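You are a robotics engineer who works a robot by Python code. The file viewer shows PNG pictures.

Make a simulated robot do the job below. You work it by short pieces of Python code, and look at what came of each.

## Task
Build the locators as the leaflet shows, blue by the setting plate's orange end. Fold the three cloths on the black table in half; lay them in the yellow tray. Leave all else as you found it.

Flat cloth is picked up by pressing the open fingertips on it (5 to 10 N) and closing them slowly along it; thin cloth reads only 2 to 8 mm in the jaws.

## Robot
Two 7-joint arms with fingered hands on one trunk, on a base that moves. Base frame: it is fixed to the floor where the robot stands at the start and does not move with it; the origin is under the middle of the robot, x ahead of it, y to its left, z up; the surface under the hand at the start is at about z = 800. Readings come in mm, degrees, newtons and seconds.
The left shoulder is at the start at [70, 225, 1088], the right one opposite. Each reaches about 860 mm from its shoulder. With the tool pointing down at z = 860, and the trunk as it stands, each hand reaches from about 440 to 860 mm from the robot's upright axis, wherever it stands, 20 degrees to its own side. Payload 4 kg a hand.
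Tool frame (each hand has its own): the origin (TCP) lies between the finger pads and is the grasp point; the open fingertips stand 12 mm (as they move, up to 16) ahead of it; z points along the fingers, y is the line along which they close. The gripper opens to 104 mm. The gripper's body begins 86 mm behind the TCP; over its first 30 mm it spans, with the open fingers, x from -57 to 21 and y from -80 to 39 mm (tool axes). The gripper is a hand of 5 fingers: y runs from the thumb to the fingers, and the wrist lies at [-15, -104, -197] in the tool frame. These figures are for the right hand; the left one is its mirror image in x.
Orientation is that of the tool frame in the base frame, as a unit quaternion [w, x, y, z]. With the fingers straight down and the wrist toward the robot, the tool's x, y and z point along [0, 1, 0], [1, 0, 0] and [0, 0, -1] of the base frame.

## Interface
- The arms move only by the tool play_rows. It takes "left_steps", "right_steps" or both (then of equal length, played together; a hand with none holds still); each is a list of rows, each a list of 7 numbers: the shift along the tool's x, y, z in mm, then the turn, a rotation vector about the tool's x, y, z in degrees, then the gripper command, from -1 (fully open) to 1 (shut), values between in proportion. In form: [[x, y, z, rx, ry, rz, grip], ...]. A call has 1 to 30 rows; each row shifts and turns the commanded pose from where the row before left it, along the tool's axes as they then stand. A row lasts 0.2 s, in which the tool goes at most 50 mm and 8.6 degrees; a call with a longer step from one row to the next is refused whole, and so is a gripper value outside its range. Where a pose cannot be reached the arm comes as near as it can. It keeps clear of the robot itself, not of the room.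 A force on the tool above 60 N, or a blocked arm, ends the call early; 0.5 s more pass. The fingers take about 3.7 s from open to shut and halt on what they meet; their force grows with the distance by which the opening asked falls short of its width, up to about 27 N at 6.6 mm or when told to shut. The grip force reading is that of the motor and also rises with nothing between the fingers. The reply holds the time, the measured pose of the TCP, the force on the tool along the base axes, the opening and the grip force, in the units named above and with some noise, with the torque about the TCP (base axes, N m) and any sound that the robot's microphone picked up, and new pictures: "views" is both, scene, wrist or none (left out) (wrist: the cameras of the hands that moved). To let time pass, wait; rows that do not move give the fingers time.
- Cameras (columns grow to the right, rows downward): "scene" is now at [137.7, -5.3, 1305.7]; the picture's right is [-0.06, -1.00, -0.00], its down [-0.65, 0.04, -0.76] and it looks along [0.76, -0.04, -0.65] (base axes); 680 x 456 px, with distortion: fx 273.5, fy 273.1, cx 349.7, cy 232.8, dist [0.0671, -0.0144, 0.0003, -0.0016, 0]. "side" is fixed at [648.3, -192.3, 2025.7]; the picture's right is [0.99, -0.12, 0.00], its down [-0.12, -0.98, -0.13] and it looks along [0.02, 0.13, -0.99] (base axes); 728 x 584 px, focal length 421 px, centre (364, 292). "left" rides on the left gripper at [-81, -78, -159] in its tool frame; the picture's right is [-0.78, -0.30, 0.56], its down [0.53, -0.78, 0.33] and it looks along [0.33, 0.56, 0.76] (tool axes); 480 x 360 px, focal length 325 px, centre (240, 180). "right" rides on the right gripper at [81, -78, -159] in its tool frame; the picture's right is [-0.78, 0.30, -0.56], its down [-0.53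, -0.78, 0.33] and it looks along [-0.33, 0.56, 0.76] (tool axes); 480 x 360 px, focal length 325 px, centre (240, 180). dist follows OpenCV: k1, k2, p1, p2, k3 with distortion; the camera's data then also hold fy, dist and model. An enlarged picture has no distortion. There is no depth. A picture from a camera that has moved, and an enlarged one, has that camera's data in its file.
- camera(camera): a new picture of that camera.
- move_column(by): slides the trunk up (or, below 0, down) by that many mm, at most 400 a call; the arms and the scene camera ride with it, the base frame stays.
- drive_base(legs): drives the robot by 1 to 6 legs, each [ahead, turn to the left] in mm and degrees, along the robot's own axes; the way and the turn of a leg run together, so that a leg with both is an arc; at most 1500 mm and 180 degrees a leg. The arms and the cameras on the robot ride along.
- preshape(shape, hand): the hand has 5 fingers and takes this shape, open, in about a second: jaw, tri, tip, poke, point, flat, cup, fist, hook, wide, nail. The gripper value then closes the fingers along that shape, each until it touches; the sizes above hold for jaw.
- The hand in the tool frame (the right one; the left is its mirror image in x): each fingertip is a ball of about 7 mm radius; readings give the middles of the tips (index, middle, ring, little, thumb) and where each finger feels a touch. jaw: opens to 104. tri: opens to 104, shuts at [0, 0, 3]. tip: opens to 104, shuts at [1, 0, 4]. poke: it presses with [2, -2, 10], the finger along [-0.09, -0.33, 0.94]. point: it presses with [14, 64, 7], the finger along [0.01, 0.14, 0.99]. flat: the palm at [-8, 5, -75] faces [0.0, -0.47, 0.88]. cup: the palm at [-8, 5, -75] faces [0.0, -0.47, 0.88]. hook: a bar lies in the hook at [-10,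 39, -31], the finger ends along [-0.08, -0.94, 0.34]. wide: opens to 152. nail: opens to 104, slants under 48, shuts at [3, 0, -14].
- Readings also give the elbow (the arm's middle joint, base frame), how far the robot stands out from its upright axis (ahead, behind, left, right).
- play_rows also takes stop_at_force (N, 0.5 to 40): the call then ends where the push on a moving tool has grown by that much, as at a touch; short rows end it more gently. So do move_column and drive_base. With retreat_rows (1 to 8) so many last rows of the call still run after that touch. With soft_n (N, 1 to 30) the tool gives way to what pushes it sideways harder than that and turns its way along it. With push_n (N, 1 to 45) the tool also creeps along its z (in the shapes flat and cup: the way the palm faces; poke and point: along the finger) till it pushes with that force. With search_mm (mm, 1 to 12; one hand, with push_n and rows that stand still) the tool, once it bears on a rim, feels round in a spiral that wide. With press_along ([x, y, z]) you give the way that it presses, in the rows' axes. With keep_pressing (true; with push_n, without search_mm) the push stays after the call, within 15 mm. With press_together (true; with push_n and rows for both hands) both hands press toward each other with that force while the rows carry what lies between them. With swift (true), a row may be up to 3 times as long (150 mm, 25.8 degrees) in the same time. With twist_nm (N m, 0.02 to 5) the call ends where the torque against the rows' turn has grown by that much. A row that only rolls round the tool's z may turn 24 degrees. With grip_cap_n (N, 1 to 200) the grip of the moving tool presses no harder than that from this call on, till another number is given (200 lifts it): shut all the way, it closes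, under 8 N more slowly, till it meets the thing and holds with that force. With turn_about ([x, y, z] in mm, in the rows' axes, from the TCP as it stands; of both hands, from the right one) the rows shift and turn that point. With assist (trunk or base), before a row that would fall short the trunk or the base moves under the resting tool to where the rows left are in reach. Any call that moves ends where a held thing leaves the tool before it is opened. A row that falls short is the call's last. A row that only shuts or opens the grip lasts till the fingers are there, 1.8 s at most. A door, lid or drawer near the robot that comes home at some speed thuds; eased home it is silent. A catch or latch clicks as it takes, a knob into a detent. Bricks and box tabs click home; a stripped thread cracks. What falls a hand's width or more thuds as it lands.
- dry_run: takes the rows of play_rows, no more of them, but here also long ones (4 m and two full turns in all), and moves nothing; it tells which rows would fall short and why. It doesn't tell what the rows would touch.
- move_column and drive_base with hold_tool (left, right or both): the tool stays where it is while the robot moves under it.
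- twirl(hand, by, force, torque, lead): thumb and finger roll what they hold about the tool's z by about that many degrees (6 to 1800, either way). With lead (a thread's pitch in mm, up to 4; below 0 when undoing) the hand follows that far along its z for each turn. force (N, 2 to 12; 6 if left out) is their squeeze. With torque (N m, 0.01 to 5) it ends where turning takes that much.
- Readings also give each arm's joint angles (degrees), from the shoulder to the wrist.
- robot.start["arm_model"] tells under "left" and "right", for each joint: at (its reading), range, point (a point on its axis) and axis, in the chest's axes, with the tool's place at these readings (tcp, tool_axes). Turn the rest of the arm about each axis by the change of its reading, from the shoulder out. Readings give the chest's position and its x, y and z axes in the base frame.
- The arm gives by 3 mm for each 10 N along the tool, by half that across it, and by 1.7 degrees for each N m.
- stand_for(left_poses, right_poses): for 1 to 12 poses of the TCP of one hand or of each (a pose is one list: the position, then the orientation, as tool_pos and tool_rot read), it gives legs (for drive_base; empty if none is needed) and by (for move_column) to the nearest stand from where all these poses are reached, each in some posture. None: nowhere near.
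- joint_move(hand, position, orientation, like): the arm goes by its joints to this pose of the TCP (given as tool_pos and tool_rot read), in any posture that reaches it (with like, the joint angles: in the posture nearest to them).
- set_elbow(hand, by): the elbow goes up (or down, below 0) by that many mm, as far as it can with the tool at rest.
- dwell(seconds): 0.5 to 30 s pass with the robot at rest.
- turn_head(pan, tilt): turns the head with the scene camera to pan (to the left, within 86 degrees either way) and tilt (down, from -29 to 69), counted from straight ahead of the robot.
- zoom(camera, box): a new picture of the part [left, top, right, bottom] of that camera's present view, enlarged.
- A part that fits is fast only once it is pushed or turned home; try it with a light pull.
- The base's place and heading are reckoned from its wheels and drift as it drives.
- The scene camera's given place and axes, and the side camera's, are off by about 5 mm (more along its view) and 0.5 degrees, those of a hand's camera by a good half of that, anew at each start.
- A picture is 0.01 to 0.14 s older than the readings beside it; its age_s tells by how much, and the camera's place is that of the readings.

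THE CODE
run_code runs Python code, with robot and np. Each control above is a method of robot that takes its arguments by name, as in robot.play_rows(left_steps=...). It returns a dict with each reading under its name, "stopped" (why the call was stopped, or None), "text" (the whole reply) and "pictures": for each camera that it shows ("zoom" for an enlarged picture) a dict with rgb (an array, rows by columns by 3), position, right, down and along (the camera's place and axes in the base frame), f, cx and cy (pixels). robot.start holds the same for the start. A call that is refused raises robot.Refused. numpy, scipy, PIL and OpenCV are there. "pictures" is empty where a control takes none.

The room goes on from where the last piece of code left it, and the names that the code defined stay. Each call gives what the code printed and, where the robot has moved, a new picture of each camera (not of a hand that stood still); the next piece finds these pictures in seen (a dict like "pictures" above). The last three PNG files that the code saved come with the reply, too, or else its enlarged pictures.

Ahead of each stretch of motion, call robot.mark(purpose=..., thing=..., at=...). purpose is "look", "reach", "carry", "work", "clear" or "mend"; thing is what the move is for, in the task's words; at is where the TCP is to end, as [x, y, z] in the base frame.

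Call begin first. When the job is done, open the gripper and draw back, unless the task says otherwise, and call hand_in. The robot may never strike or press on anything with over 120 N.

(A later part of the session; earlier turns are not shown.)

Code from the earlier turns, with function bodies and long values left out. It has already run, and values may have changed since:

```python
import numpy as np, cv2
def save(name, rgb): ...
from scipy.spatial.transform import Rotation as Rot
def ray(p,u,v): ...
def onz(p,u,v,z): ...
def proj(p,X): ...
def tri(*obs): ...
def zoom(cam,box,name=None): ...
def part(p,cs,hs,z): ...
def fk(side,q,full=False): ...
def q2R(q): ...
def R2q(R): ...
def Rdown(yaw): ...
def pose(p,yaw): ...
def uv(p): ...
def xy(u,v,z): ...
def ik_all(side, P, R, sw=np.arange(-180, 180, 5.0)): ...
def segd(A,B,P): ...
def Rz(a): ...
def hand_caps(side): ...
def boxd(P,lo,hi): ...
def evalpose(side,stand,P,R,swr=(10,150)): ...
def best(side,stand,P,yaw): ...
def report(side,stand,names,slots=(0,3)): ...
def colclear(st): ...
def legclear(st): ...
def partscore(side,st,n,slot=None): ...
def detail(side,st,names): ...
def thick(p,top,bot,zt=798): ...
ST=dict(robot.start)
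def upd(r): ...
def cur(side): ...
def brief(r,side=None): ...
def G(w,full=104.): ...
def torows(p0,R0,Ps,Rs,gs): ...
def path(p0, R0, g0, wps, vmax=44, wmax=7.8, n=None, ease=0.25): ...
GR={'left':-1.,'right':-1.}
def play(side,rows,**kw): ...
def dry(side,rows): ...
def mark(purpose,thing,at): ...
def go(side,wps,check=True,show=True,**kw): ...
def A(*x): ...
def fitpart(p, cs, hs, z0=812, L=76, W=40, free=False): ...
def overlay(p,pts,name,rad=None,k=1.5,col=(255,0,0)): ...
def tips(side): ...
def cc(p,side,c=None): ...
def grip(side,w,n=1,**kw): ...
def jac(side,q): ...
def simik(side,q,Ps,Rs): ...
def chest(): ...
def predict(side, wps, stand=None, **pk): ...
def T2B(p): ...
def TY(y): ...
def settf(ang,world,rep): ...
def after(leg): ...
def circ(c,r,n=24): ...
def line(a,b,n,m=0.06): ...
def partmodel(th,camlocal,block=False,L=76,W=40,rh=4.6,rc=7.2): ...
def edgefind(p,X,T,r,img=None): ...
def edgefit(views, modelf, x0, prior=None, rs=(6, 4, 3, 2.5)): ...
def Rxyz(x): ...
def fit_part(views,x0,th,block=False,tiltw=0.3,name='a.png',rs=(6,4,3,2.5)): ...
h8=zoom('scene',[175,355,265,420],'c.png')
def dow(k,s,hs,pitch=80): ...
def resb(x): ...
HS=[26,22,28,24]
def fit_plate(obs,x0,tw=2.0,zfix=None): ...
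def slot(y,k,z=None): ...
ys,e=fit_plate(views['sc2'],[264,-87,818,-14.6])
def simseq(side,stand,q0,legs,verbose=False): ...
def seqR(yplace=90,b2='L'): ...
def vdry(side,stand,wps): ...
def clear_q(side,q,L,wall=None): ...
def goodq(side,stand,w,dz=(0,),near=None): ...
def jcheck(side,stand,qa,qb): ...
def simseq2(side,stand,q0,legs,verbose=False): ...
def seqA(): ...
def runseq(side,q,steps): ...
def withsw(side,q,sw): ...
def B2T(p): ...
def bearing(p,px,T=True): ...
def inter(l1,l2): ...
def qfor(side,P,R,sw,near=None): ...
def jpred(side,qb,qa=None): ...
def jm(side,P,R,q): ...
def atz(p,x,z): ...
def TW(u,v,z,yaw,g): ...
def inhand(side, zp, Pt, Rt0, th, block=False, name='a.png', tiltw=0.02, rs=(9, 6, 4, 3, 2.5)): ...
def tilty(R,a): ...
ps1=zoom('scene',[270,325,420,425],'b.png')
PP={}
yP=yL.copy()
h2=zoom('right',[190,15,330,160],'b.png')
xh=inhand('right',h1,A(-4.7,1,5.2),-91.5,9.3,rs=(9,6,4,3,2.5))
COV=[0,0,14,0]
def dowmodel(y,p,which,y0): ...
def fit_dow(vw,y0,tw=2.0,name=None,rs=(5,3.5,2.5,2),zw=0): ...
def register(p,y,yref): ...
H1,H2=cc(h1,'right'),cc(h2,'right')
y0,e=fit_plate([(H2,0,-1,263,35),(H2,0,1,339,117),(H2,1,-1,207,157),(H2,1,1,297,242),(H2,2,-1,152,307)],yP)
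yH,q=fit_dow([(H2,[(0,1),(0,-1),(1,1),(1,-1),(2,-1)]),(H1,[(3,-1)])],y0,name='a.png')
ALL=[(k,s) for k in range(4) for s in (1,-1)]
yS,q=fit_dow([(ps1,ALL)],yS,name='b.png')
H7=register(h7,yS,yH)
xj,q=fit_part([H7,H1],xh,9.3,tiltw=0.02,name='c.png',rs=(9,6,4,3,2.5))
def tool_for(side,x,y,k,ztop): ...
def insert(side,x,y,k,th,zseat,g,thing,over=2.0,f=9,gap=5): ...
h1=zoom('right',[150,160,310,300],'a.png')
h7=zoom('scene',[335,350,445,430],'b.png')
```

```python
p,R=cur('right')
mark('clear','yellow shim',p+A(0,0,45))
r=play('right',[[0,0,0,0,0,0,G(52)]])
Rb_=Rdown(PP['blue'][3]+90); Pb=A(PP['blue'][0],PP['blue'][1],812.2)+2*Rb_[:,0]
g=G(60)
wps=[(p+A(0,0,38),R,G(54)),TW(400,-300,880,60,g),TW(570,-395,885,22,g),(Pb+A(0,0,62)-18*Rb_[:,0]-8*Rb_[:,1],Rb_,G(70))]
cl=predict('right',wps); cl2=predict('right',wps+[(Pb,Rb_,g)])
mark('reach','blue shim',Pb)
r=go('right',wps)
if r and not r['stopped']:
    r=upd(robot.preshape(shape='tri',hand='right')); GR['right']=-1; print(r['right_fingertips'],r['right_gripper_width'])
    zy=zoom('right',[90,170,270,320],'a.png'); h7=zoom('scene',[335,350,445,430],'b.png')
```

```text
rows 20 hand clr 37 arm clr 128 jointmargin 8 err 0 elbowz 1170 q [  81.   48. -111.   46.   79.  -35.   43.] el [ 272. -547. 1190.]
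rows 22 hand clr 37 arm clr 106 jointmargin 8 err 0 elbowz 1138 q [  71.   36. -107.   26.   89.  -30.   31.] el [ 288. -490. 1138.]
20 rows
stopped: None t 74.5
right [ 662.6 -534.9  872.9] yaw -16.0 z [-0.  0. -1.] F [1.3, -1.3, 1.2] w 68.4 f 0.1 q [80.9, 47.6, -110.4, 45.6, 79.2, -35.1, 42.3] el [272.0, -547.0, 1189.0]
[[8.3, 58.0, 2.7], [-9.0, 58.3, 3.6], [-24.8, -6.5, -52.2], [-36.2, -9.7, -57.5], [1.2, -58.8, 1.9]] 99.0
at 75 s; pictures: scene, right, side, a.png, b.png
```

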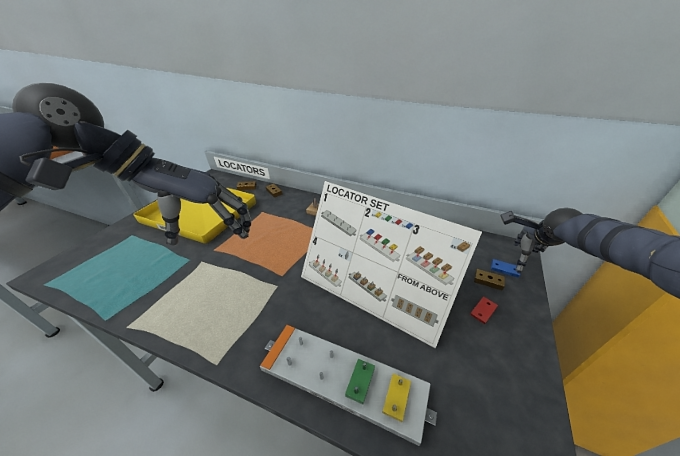

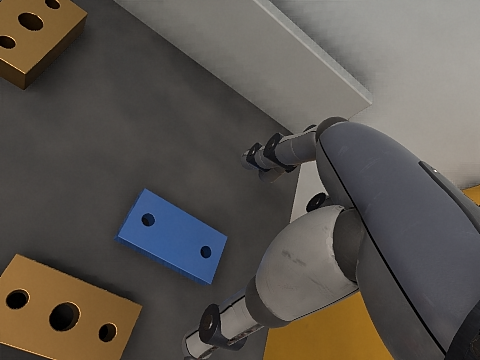

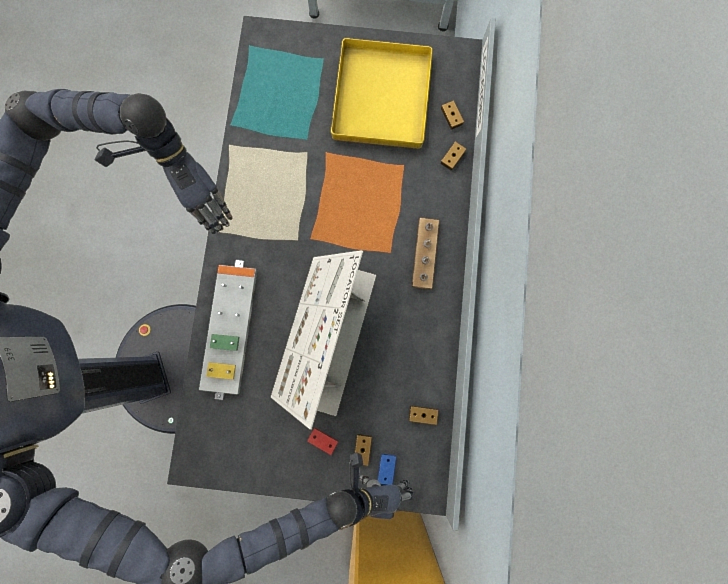

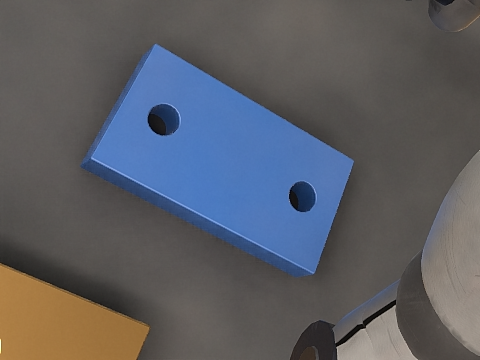

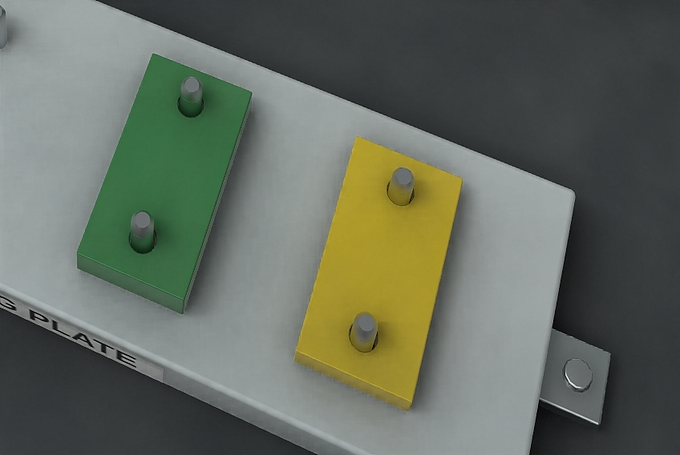

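```python
def locate(side,zp,x0,th,block=False,name='a.png',rs=(12,9,6,4,3,2.5)):
    c=cc(zp,side); x,q=fit_part([c],x0,th-0.7,block=block,tiltw=3,rs=rs,name=name); C=atz(c,x,800+th-0.5); print('fit',x,q,'->',C); return np.r_[C,x[3]]
xb=locate('right',zy,PP['blue'],12)
Rb_=Rdown(xb[3]+90); Pb=A(xb[0],xb[1],811.8)
mark('reach','blue shim',Pb)
r=go('right',[(Pb+A(0,0,24),Rb_,G(58)),(Pb+A(0,0,14),Rb_,G(53)),(Pb,Rb_,G(53))],vmax=7)
zy=zoom('right',[150,160,310,300]); x2=locate('right',zy,xb,12,name='b.png'); print(ST['right_fingertips'])
```

```text
fit [ 673.73 -522.82  810.63 -105.53   -0.05    0.05    4.7    11.41] (0.012004913245680454, 147, 147) -> [ 673.46 -522.48  811.5 ]
11 rows
stopped: None t 78.0
right [ 673.6 -521.5  811.8] yaw -15.5 z [ 0.  0. -1.] F [2.1, -0.5, 1.1] w 52.4 f 0.1 q [70.6, 37.4, -104.1, 27.4, 86.4, -30.1, 31.2] el [286.0, -496.0, 1137.0]
fit [ 673.7  -522.93  810.62 -105.5    -0.04   -0.04    4.74   11.48] (0.020765727639336096, 119, 124) -> [ 673.4  -522.38  811.5 ]
[[7.5, 32.9, 4.6], [-7.9, 32.7, 4.3], [-25.3, -7.4, -54.6], [-37.0, -7.3, -62.0], [-0.6, -33.6, 2.9]]
at 78 s; pictures: scene, right, side, a.png, b.png
```

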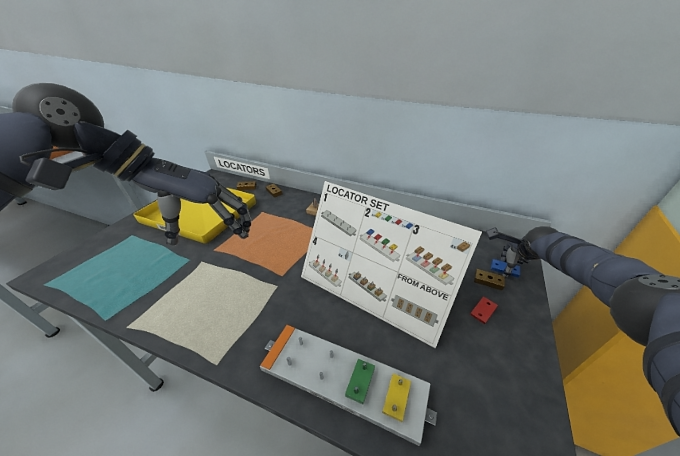

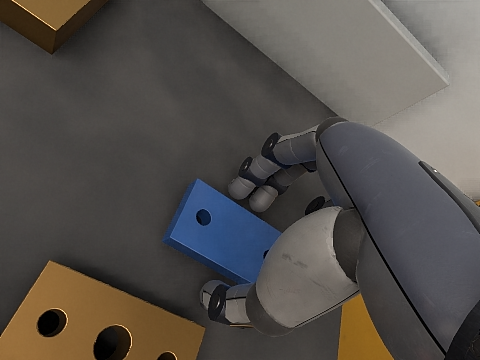

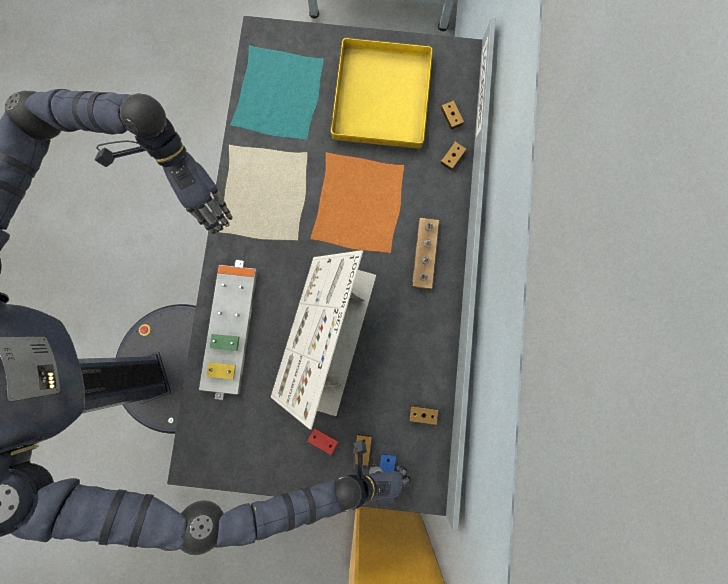

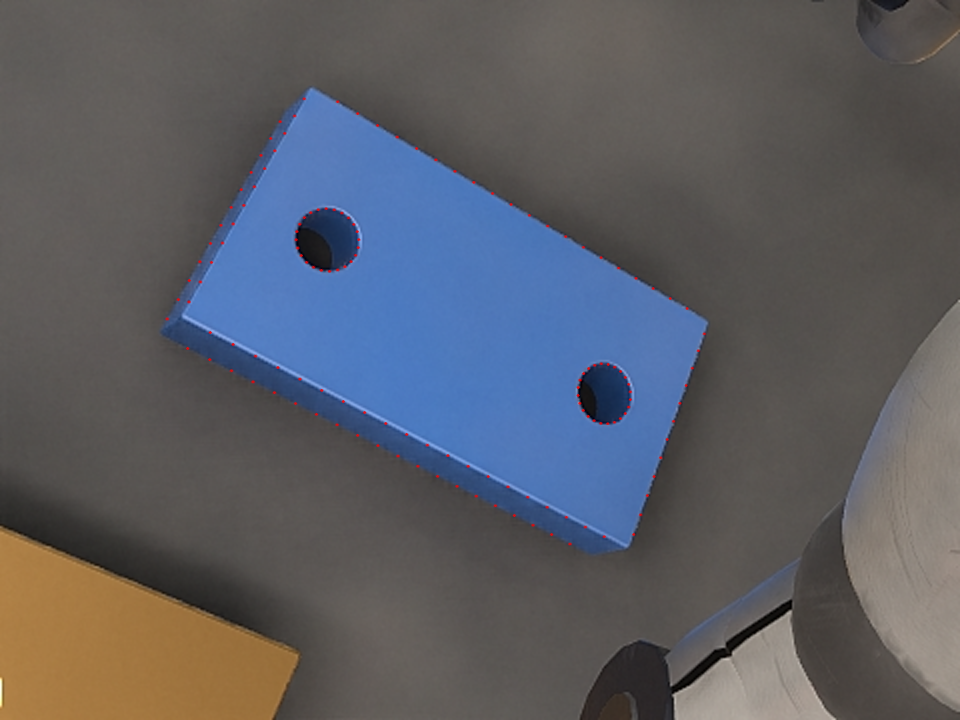

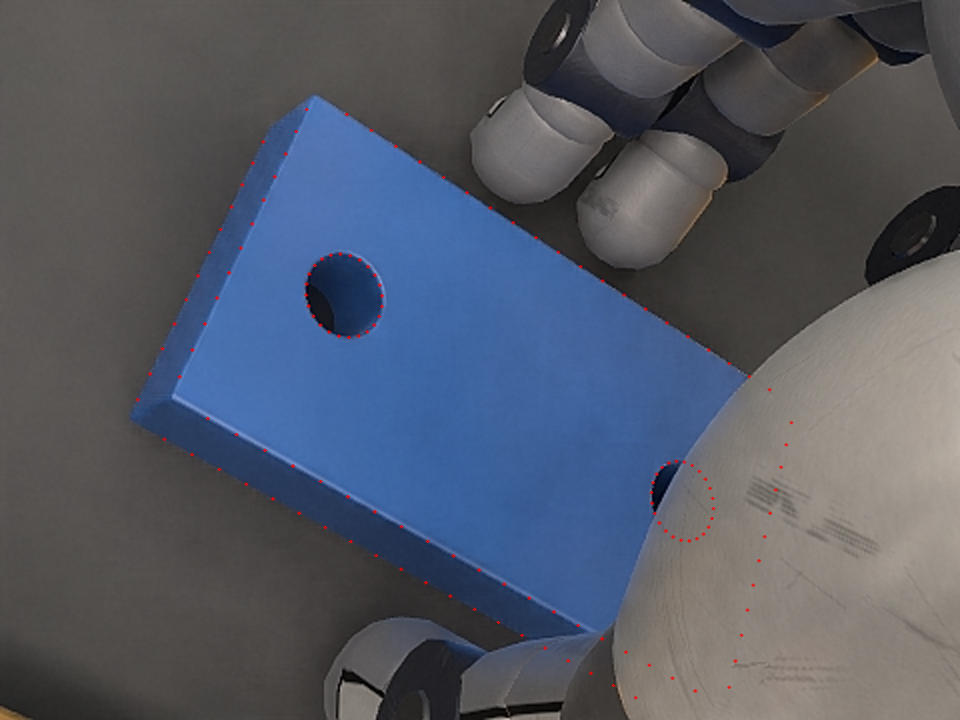

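```python
r=grip('right',30,2); brief(r,'right'); print(ST['right_touch'])
g=G(30); p,R=cur('right'); S_=slot(yH,0); Rt=Rdown(yH[3]+90); Pt=A(S_[0],S_[1],868)
wps=[(p+A(-2,0,26),R,g),TW(720,-390,875,0,g),TW(560,-405,885,22,g),TW(400,-300,885,60,g),TW(315,-100,890,82,g),(Pt+A(0,0,12)-20*Rt[:,1],Rt,g),(Pt,Rt,g)]
cl=predict('right',wps)
if ST['right_finger_force']>8 and cl[:,:2].min()>25:
    mark('carry','blue shim',Pt)
    r=go('right',wps); print(ST['right_touch'])
    h1=zoom('right',[150,160,310,300]); xh=inhand('right',h1,A(-0.5,0.5,1),-90,11.4)
    h7=zoom('scene',[255,315,375,405],'b.png')
```

```text
stopped: None t 79.3
right [ 673.4 -521.7  811.8] yaw -15.5 z [ 0.  0. -1.] F [2.2, -0.5, 1.6] w 34.1 f 20.6 q [70.6, 37.4, -104.1, 27.4, 86.4, -30.2, 31.3] el [286.0, -496.0, 1138.0]
[[8.3, 22.1, 3.5], [-9.0, 21.4, 2.5], None, None, [0.4, -18.1, 2.2]]
rows 23 hand clr 31 arm clr 112 jointmargin 12 err 0 elbowz 1156 q [  83.   13. -111.   97.   56.  -36.   38.] el [ 320. -356. 1184.]
23 rows
stopped: None t 84.6
right [297.1  33.9 868.4] yaw 77.1 z [-0. -0. -1.] F [2.7, 0.3, -1.4] w 33.9 f 18.6 q [81.5, 13.5, -109.6, 96.9, 55.9, -37.4, 37.0] el [319.0, -359.0, 1177.0]
[[9.0, 20.8, 3.6], [-8.4, 21.1, 4.4], None, None, [0.5, -18.3, 3.0]]
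inhand [-0.09  0.96  0.65] normal [ 0.01  0.03 -1.  ] axis [-1.   -0.01 -0.01] [297.4   34.81 867.75 -13.64  -1.77  -0.39   4.86  11.13] (0.19023259282763247, 104, 114)
at 85 s; pictures: scene, right, side, a.png, b.png
```

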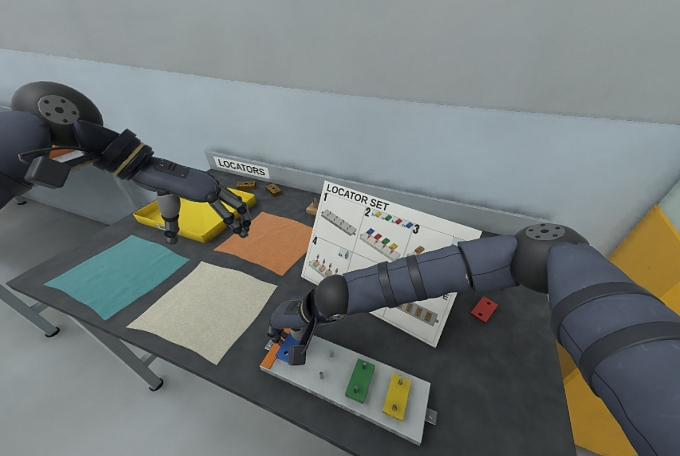

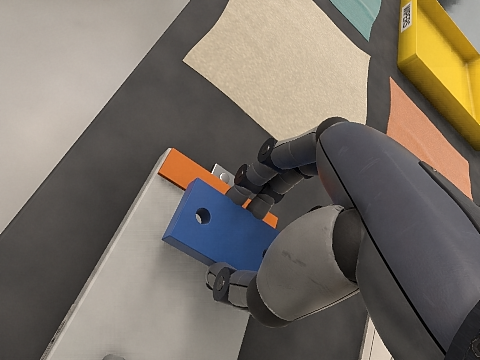

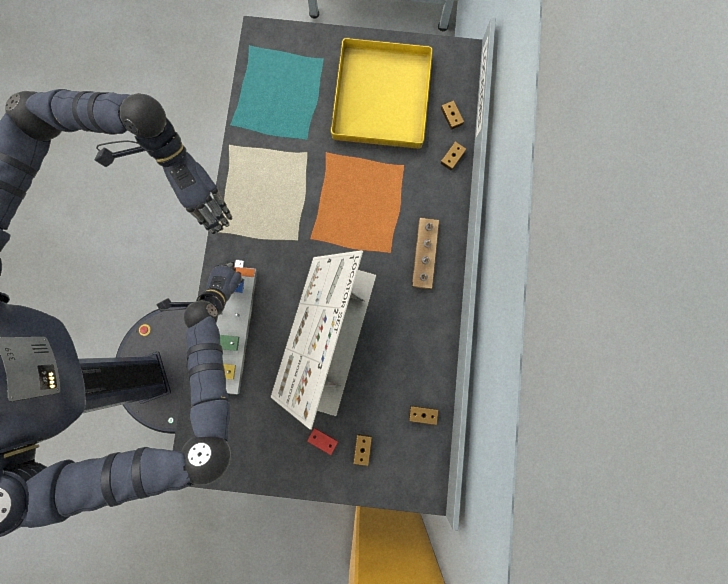

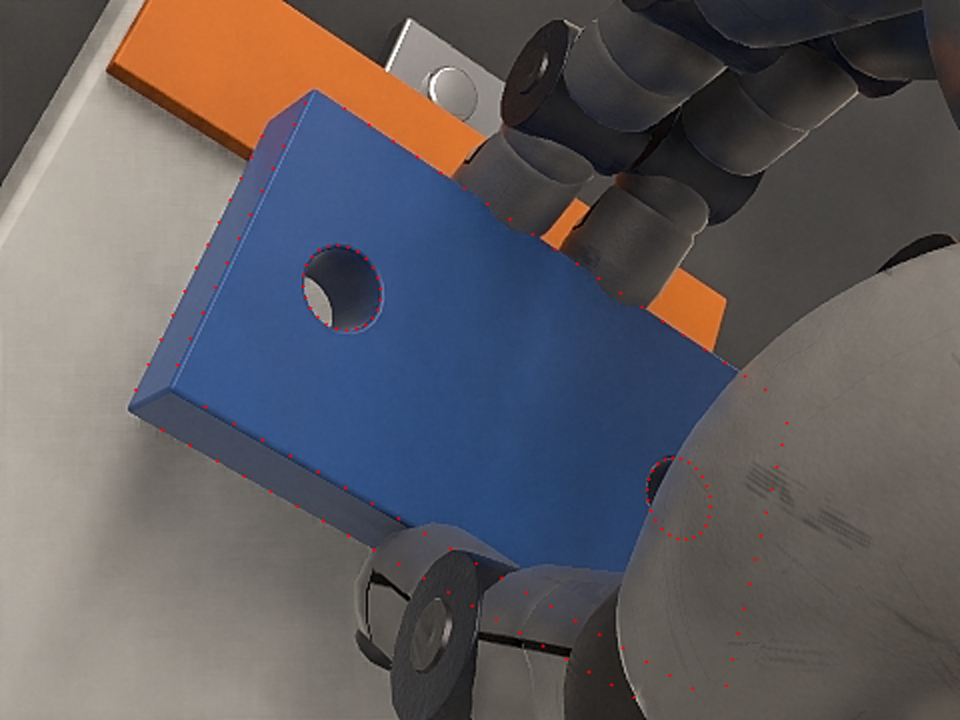

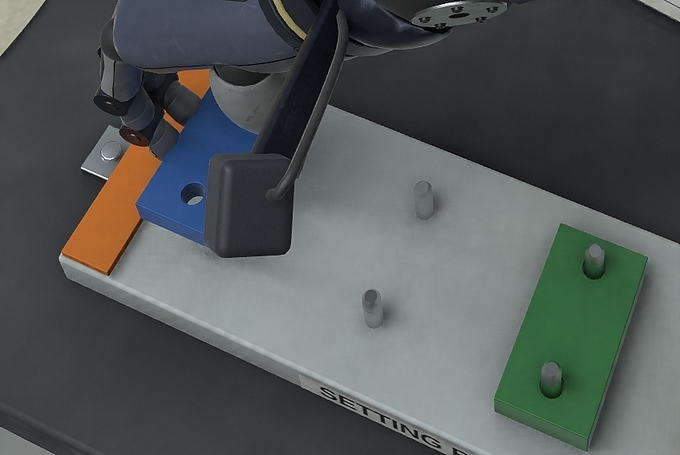

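```python
yS2,q=fit_dow([(h7,[(1,1),(1,-1),(2,1),(2,-1)]),(ps1,ALL)],yS); print(yS2,q)
H7=register(h7,yS2,yH); H1=cc(h1,'right')
print('near hole scene',onz(H7,193,193.5,xh[2]),' hand',Rxyz(xh)@A(-25,0,0)+xh[:3],' dowel',Rxyz(yH)@dow(0,-1,HS)+yH[:3])
# plate landmarks: screw head, tape inner near top corner
print('screw',tri((H7,110,150),(H1,227,46)),'tape',tri((H7,108,272),(H1,54,31)))
def toplate(X,y): return Rxyz(y).T@(X-y[:3])
H6=register(h8,ys,yH); 
print('screw old',tri((H7,110,150),(H6,287,358)),'tape old',tri((H7,108,272),(H6,521,188)))
```

```text
[265.59 -86.83 818.96 -12.63  -0.25   0.29] (0.23301627075332826, 321, 342)
near hole scene [272.96  40.53 867.75]  hand [273.11  40.71 867.58]  dowel [273.19  39.93 845.97]
screw (array([315.36, 106.05, 805.7 ]), [0.21874913655732653, 0.218749136557414]) tape (array([252.88,  78.07, 825.47]), [0.3006334435407, 0.3006334435407293])
screw old (array([313.71, 104.96, 808.57]), [0.03403139141498828, 0.03403139141504709]) tape old (array([253.99,  79.41, 822.35]), [0.35012684895708845, 0.3501268489570809])
at 85 s; pictures: none, as the robot has not moved
```

```python
xh2=xh.copy(); xh2[4:6]*=0.6
r=insert('right',xh2,yH,0,12,820,G(30),'blue shim')
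h1=zoom('right',[150,160,310,300],'a.png'); h7=zoom('scene',[255,315,375,405],'b.png')
```

```text
10 rows
stopped: None t 87.0
right [297.   34.  831.8] yaw 77.9 z [-0.01  0.01 -1.  ] F [1.7, -1.1, 4.3] w 34.8 f 19.6 q [76.7, 13.2, -110.6, 93.1, 52.5, -33.8, 35.5] el [314.0, -358.0, 1150.0]
seat expected [297.27  33.42 832.63] got [-0.27  0.58 -0.83] [[7.9, 21.5, 4.5], [-8.2, 21.2, 3.0], None, None, [0.3, -20.7, 3.6]]
at 87 s; pictures: scene, right, side, a.png, b.png
```

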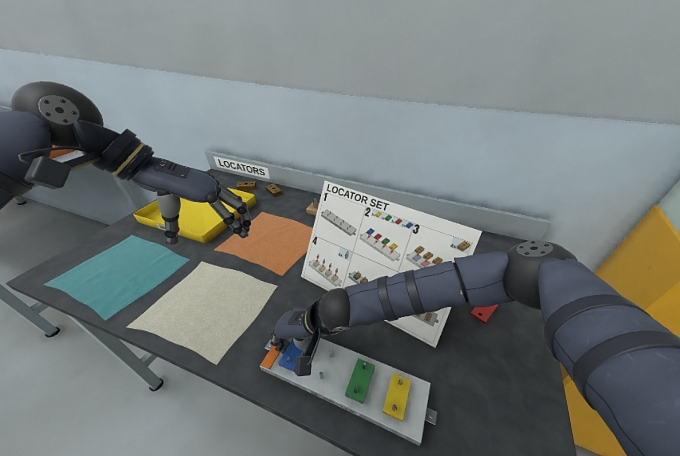

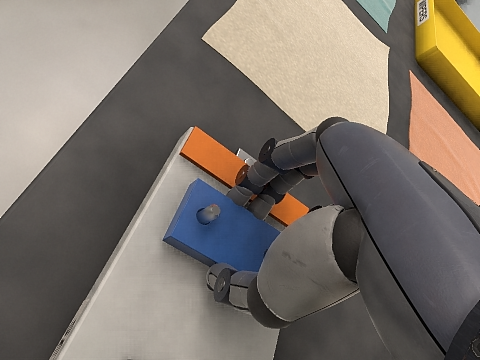

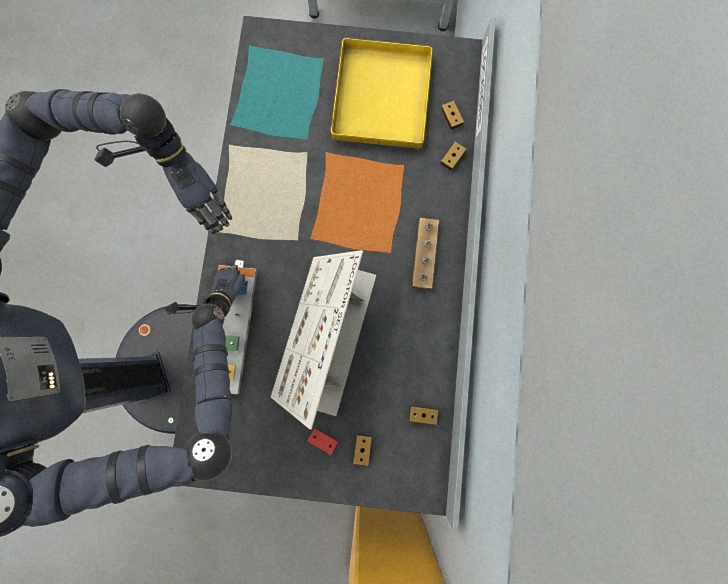

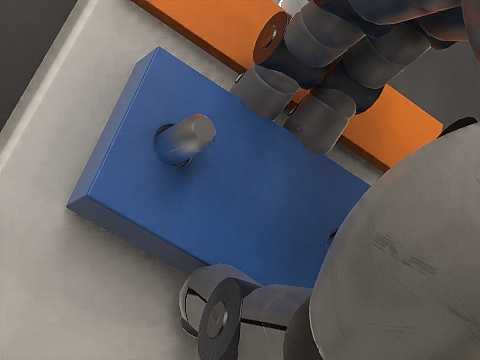

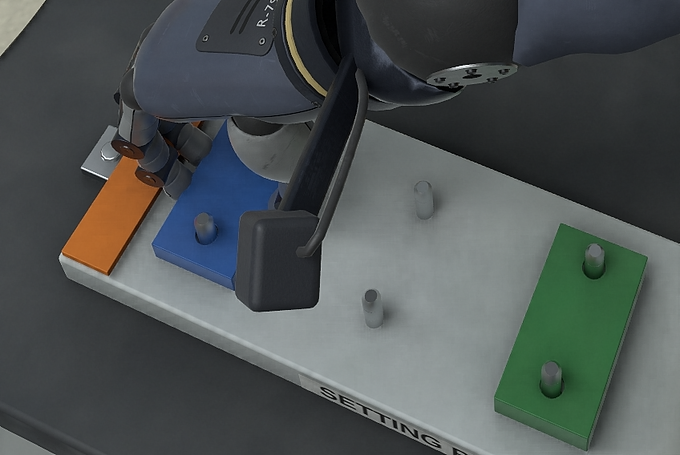

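```python
p,R=cur('right')
mark('clear','blue shim',p+A(0,0,45))
r=play('right',[[0,0,-0.5,0,0,0,G(47)]])
Rr=Rdown(PP['red'][3]+90); Pr=A(PP['red'][0],PP['red'][1],811.5)
g=G(54)
wps=[(p+A(0,0,42),R,G(50)),TW(310,-100,885,84,g),TW(400,-300,880,72,g),(Pr+A(0,0,45)-22*Rr[:,1]-5*Rr[:,0],Rr,g)]
cl=predict('right',wps); cl2=predict('right',wps+[(Pr+A(0,0,15),Rr,g),(Pr,Rr,g)]); print(cl[:,0].round())
if cl2[:,:2].min()>20:
    mark('reach','red shim',Pr)
    r=go('right',wps)
    zy=zoom('right',[110,150,290,300]); xr=locate('right',zy,PP['red'],8)
```

```text
rows 20 hand clr 35 arm clr 154 jointmargin 13 err 0 elbowz 1165 q [  88.   67. -121.   80.  133.  -30.  -58.] el [ 200. -632. 1218.]
rows 21 hand clr 36 arm clr 134 jointmargin 14 err 0 elbowz 1165 q [  80.   61. -118.   74.  138.  -26.  -63.] el [ 222. -610. 1193.]
[162. 169. 166. 159. 149. 138. 125. 112.  96.  77.  57.  39.  35.  39.  45.  48.  52.  66.  82.  94.]
20 rows
stopped: None t 93.7
right [ 495.9 -449.4  852.7] yaw 54.6 z [ 0.    0.01 -1.  ] F [0.2, -0.4, -0.4] w 53.2 f 0.0 q [82.5, 68.3, -113.5, 79.7, 129.0, -31.3, -56.8] el [195.0, -636.0, 1206.0]
fit [ 505.34 -427.16  807.2   -35.49   -0.01   -0.01    4.71    7.46] (0.005142880742763606, 147, 147) -> [ 505.16 -427.22  807.5 ]
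at 94 s; pictures: scene, right, side, a.png
```

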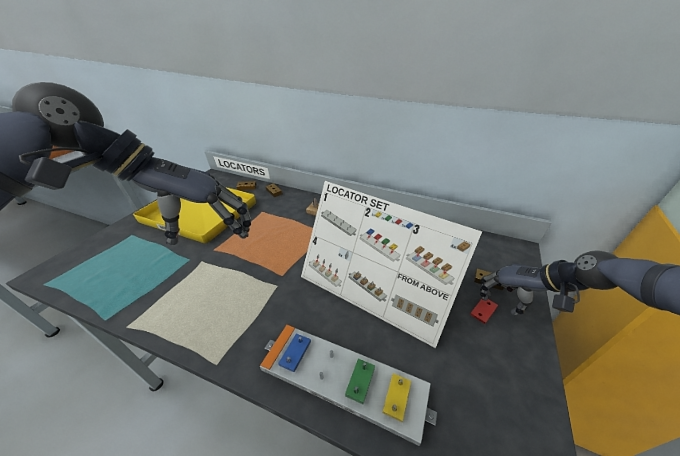

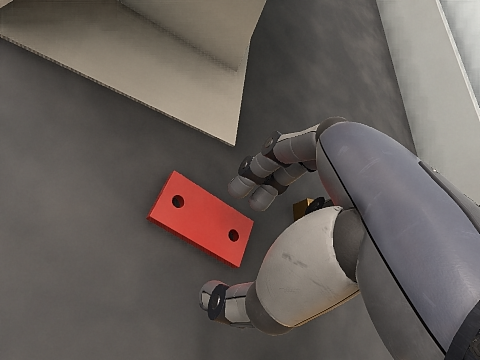

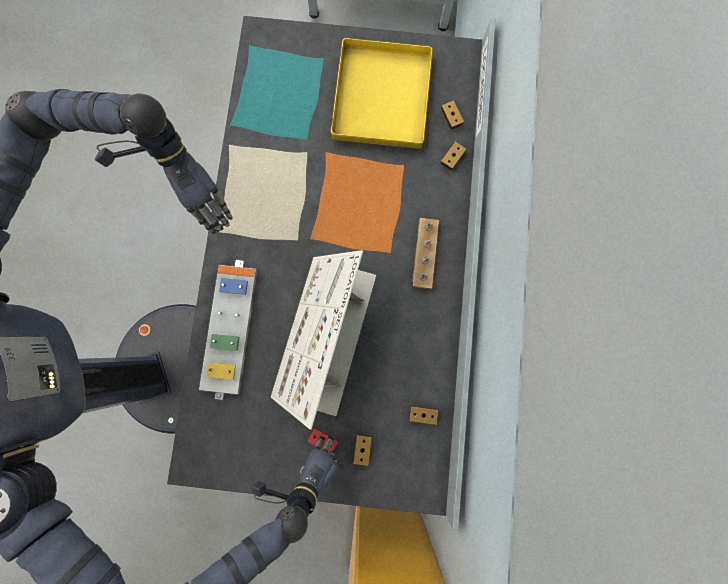

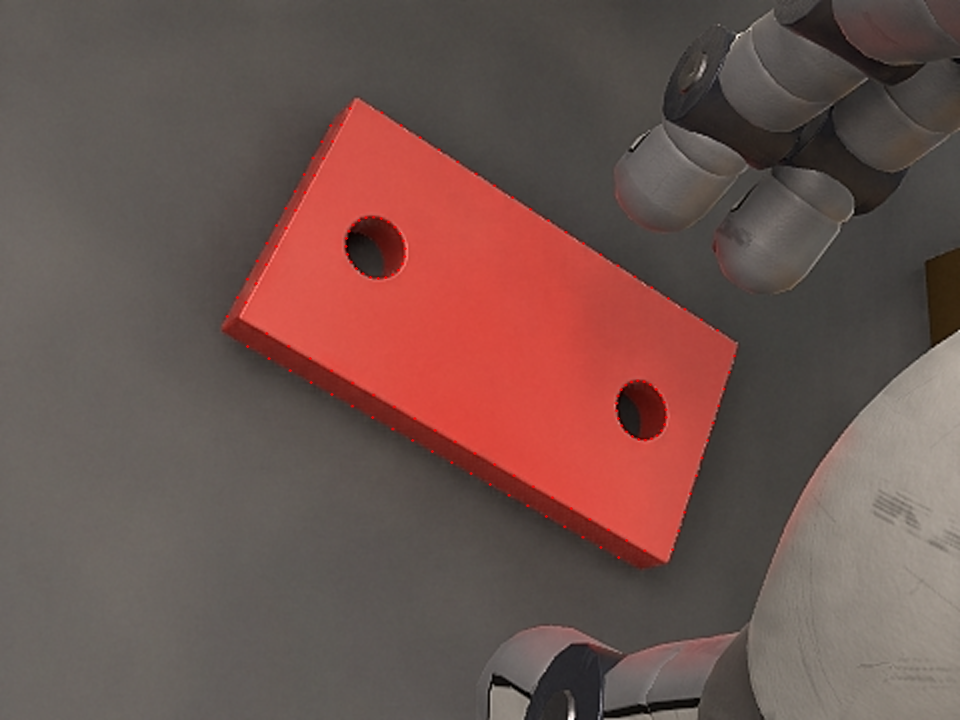

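```python
Rr=Rdown(xr[3]+90); Pr=A(xr[0],xr[1],810.8)
mark('reach','red shim',Pr)
r=go('right',[(Pr+A(0,0,16),Rr,G(52)),(Pr,Rr,G(50))],vmax=9)
zy=zoom('right',[150,160,310,300]); x2=locate('right',zy,xr,8,name='a.png')
if np.linalg.norm(x2[:2]-xr[:2])<2.5:
    r=play('right',[[0,0,0,0,0,0,G(50)]]*2+[[0,0,0,0,0,0,G(30)]]*2,push_n=4); brief(r,'right'); print(ST['right_touch'],ST['right_fingertips'])
    zy=zoom('right',[150,160,310,300]); xh=inhand('right',zy,A(0,1,2.5),-90,7.4,name='b.png')
```

```text
8 rows
stopped: None t 95.7
right [ 505.2 -426.9  812. ] yaw 54.6 z [ 0.  0. -1.] F [2.1, -1.2, 1.9] w 50.2 f 0.1 q [75.2, 62.4, -110.4, 74.4, 131.3, -27.6, -59.4] el [216.0, -614.0, 1182.0]
fit [ 505.53 -427.25  806.92  -35.46   -0.04   -0.07    4.73    7.59] (0.012144394776178551, 125, 128) -> [ 505.13 -427.31  807.5 ]
stopped: None t 97.4
right [ 506.4 -426.2  816.2] yaw 54.3 z [ 0.01  0.   -1.  ] F [1.5, -1.4, 10.6] w 27.9 f 9.0 q [75.7, 62.5, -110.6, 74.6, 130.9, -27.6, -58.6] el [216.0, -614.0, 1184.0]
[[10.2, 19.2, 10.0], [-6.7, 18.2, 9.9], None, None, [-4.8, -21.7, 10.3]] [[6.7, 17.8, 3.8], [-9.5, 21.4, 2.4], [-25.6, -7.1, -63.3], [-36.0, -6.0, -68.9], [-0.1, -19.1, 2.7]]
inhand [ 3.19 -2.81 -3.64] normal [-0.01 -0.01 -1.  ] axis [-1.   -0.    0.01] [ 502.14 -426.63  819.8   -35.77    0.82    0.05    4.48   -0.02] (0.27936483349516955, 73, 83)
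at 97 s; pictures: scene, right, side, a.png, b.png
```

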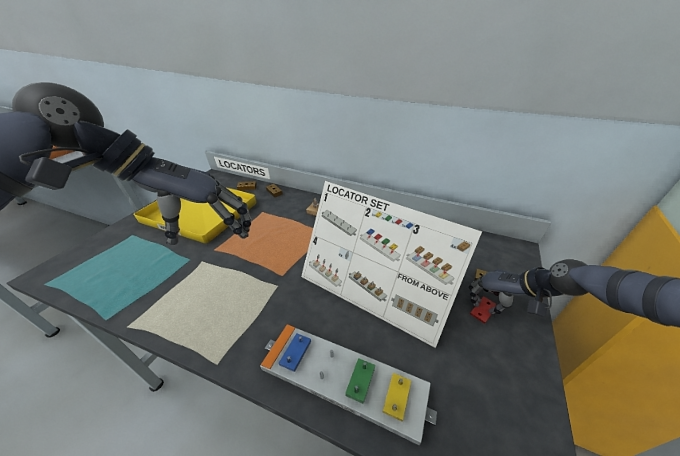

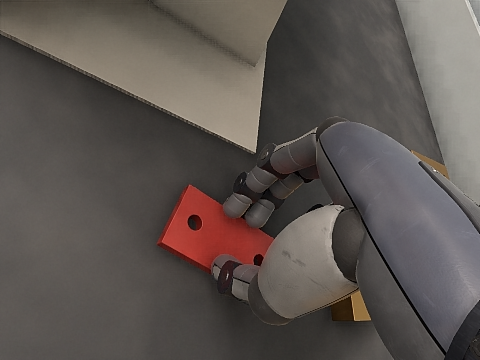

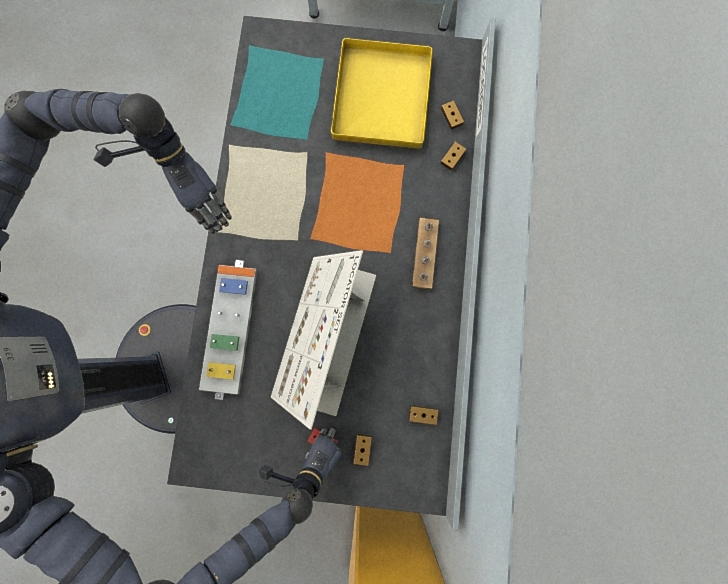

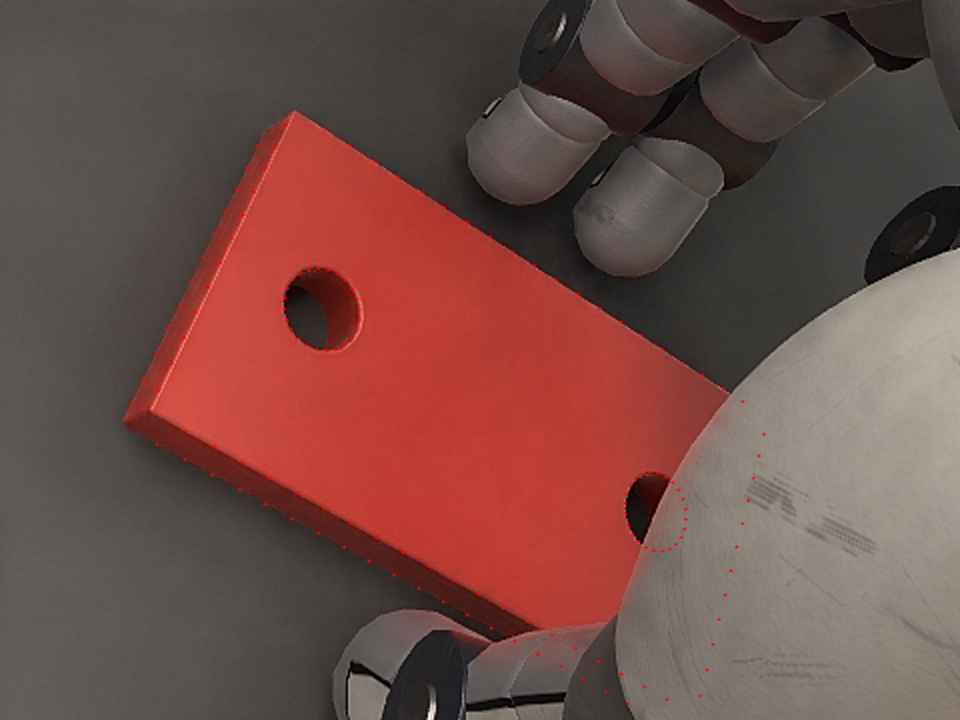

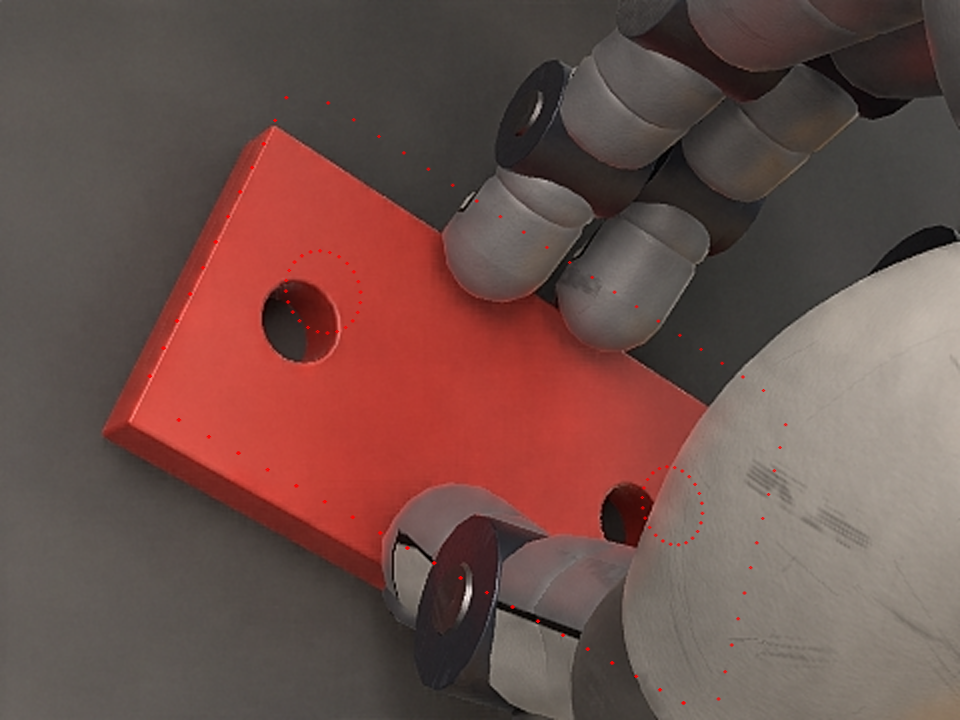

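```python
def tiltx(R,a): return R@Rot.from_rotvec([a,0,0],degrees=True).as_matrix()
mark('mend','red shim',Pr)
r=play('right',[[0,0,-2.5,0,0,0,G(30)],[0,0,0,0,0,0,G(48)],[0,0,0,0,0,0,G(48)]]); brief(r,'right')
Rr2=tiltx(Rr,-1.4); Pr=A(xr[0],xr[1],808)
r=go('right',[(Pr,Rr2,G(48))],vmax=3); print(ST['right_touch'],ST['right_fingertips'])
zy=zoom('right',[150,160,310,300]); x2=locate('right',zy,xr,8,name='a.png')
```

```text
stopped: None t 98.8
right [ 505.  -426.8  812.5] yaw 54.3 z [-0.  0. -1.] F [3.2, -0.6, 0.1] w 48.4 f 0.0 q [75.4, 62.4, -110.6, 74.5, 130.6, -27.7, -58.3] el [216.0, -614.0, 1183.0]
3 rows
stopped: None t 99.7
right [ 505.5 -427.9  812.2] yaw 54.3 z [ 0.01  0.01 -1.  ] F [1.9, -0.9, 7.3] w 48.4 f 0.1 q [73.7, 62.8, -108.6, 74.0, 132.2, -27.6, -60.9] el [213.0, -616.0, 1179.0]
[None, None, None, None, [4.6, -35.6, 12.2]] [[7.6, 30.6, 4.4], [-9.8, 31.3, 3.8], [-25.5, -6.9, -56.3], [-35.9, -7.7, -62.0], [0.7, -31.8, 3.2]]
fit [ 505.93 -427.02  807.19  -35.78   -0.11   -0.08    4.71    7.54] (0.025674288471882453, 122, 132) -> [ 505.71 -427.06  807.5 ]
at 100 s; pictures: scene, right, side, a.png
```

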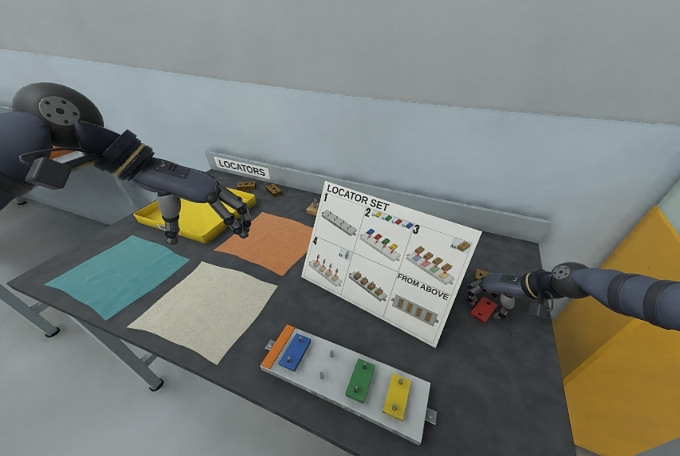

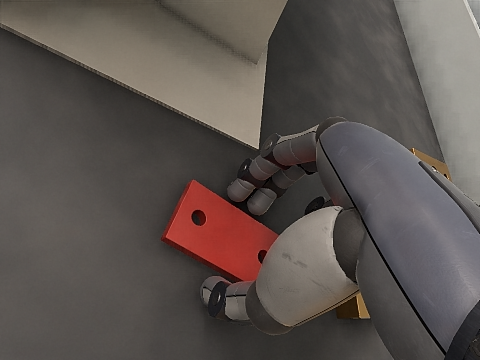

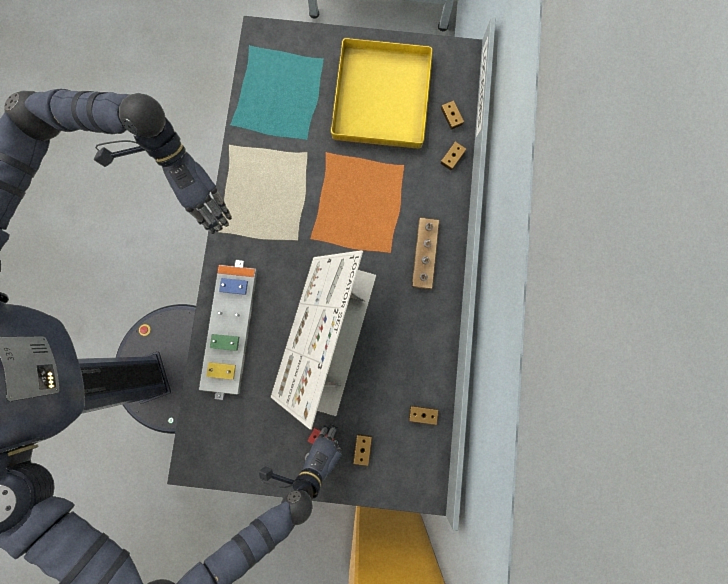

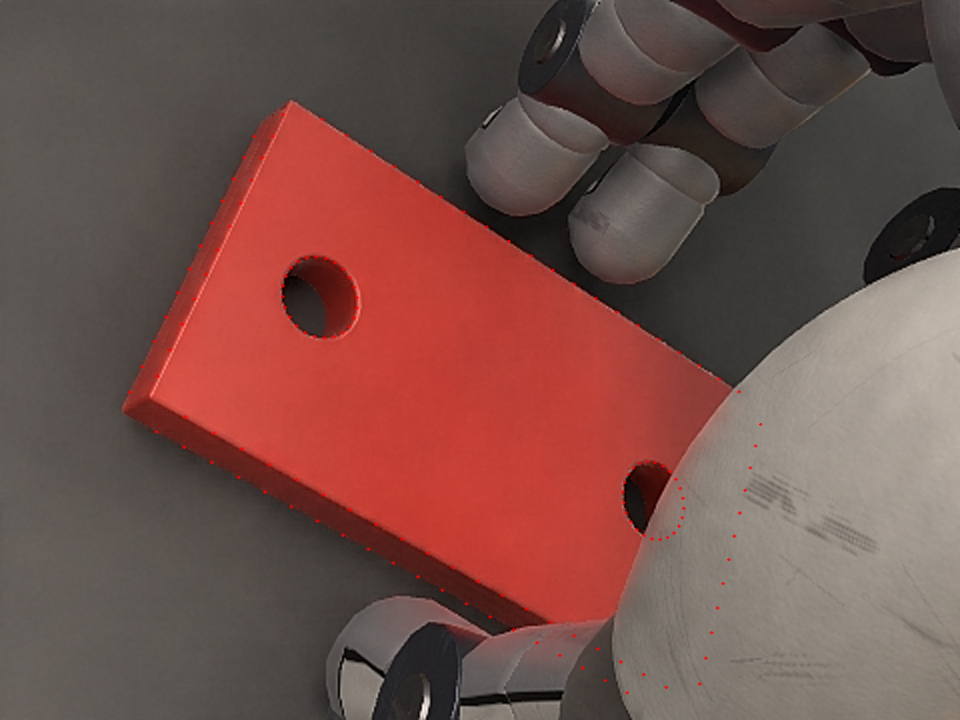

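```python
r=play('right',[[0,0,0.3,1.1,0,0,G(48)],[0,0,0.3,1.1,0,0,G(48)],[0,0,0,0,0,0,G(33)],[0,0,0,0,0,0,G(33)]]); brief(r,'right'); print(ST['right_touch'],ST['right_fingertips'])
zy=zoom('right',[150,160,310,300]); x2=locate('right',zy,xr,8,name='a.png')
```

```text
stopped: None t 101.9
right [ 506.2 -427.9  811.5] yaw 54.4 z [-0.   -0.01 -1.  ] F [2.4, -2.0, 7.4] w 34.5 f 6.7 q [75.1, 61.9, -110.2, 73.6, 130.3, -28.3, -58.3] el [218.0, -612.0, 1182.0]
[[9.7, 19.5, 5.1], [-9.1, 19.1, 4.1], None, None, [0.0, -21.8, 3.9]] [[8.9, 23.2, 3.2], [-8.7, 22.8, 3.7], [-24.8, -7.1, -63.0], [-35.0, -8.5, -68.3], [-0.3, -26.3, 2.9]]
fit [ 505.23 -428.18  807.02  -37.39   -0.06   -0.03    4.73    7.61] (0.23348101002250085, 115, 126) -> [ 504.9  -428.23  807.5 ]
at 102 s; pictures: scene, right, side, a.png
```

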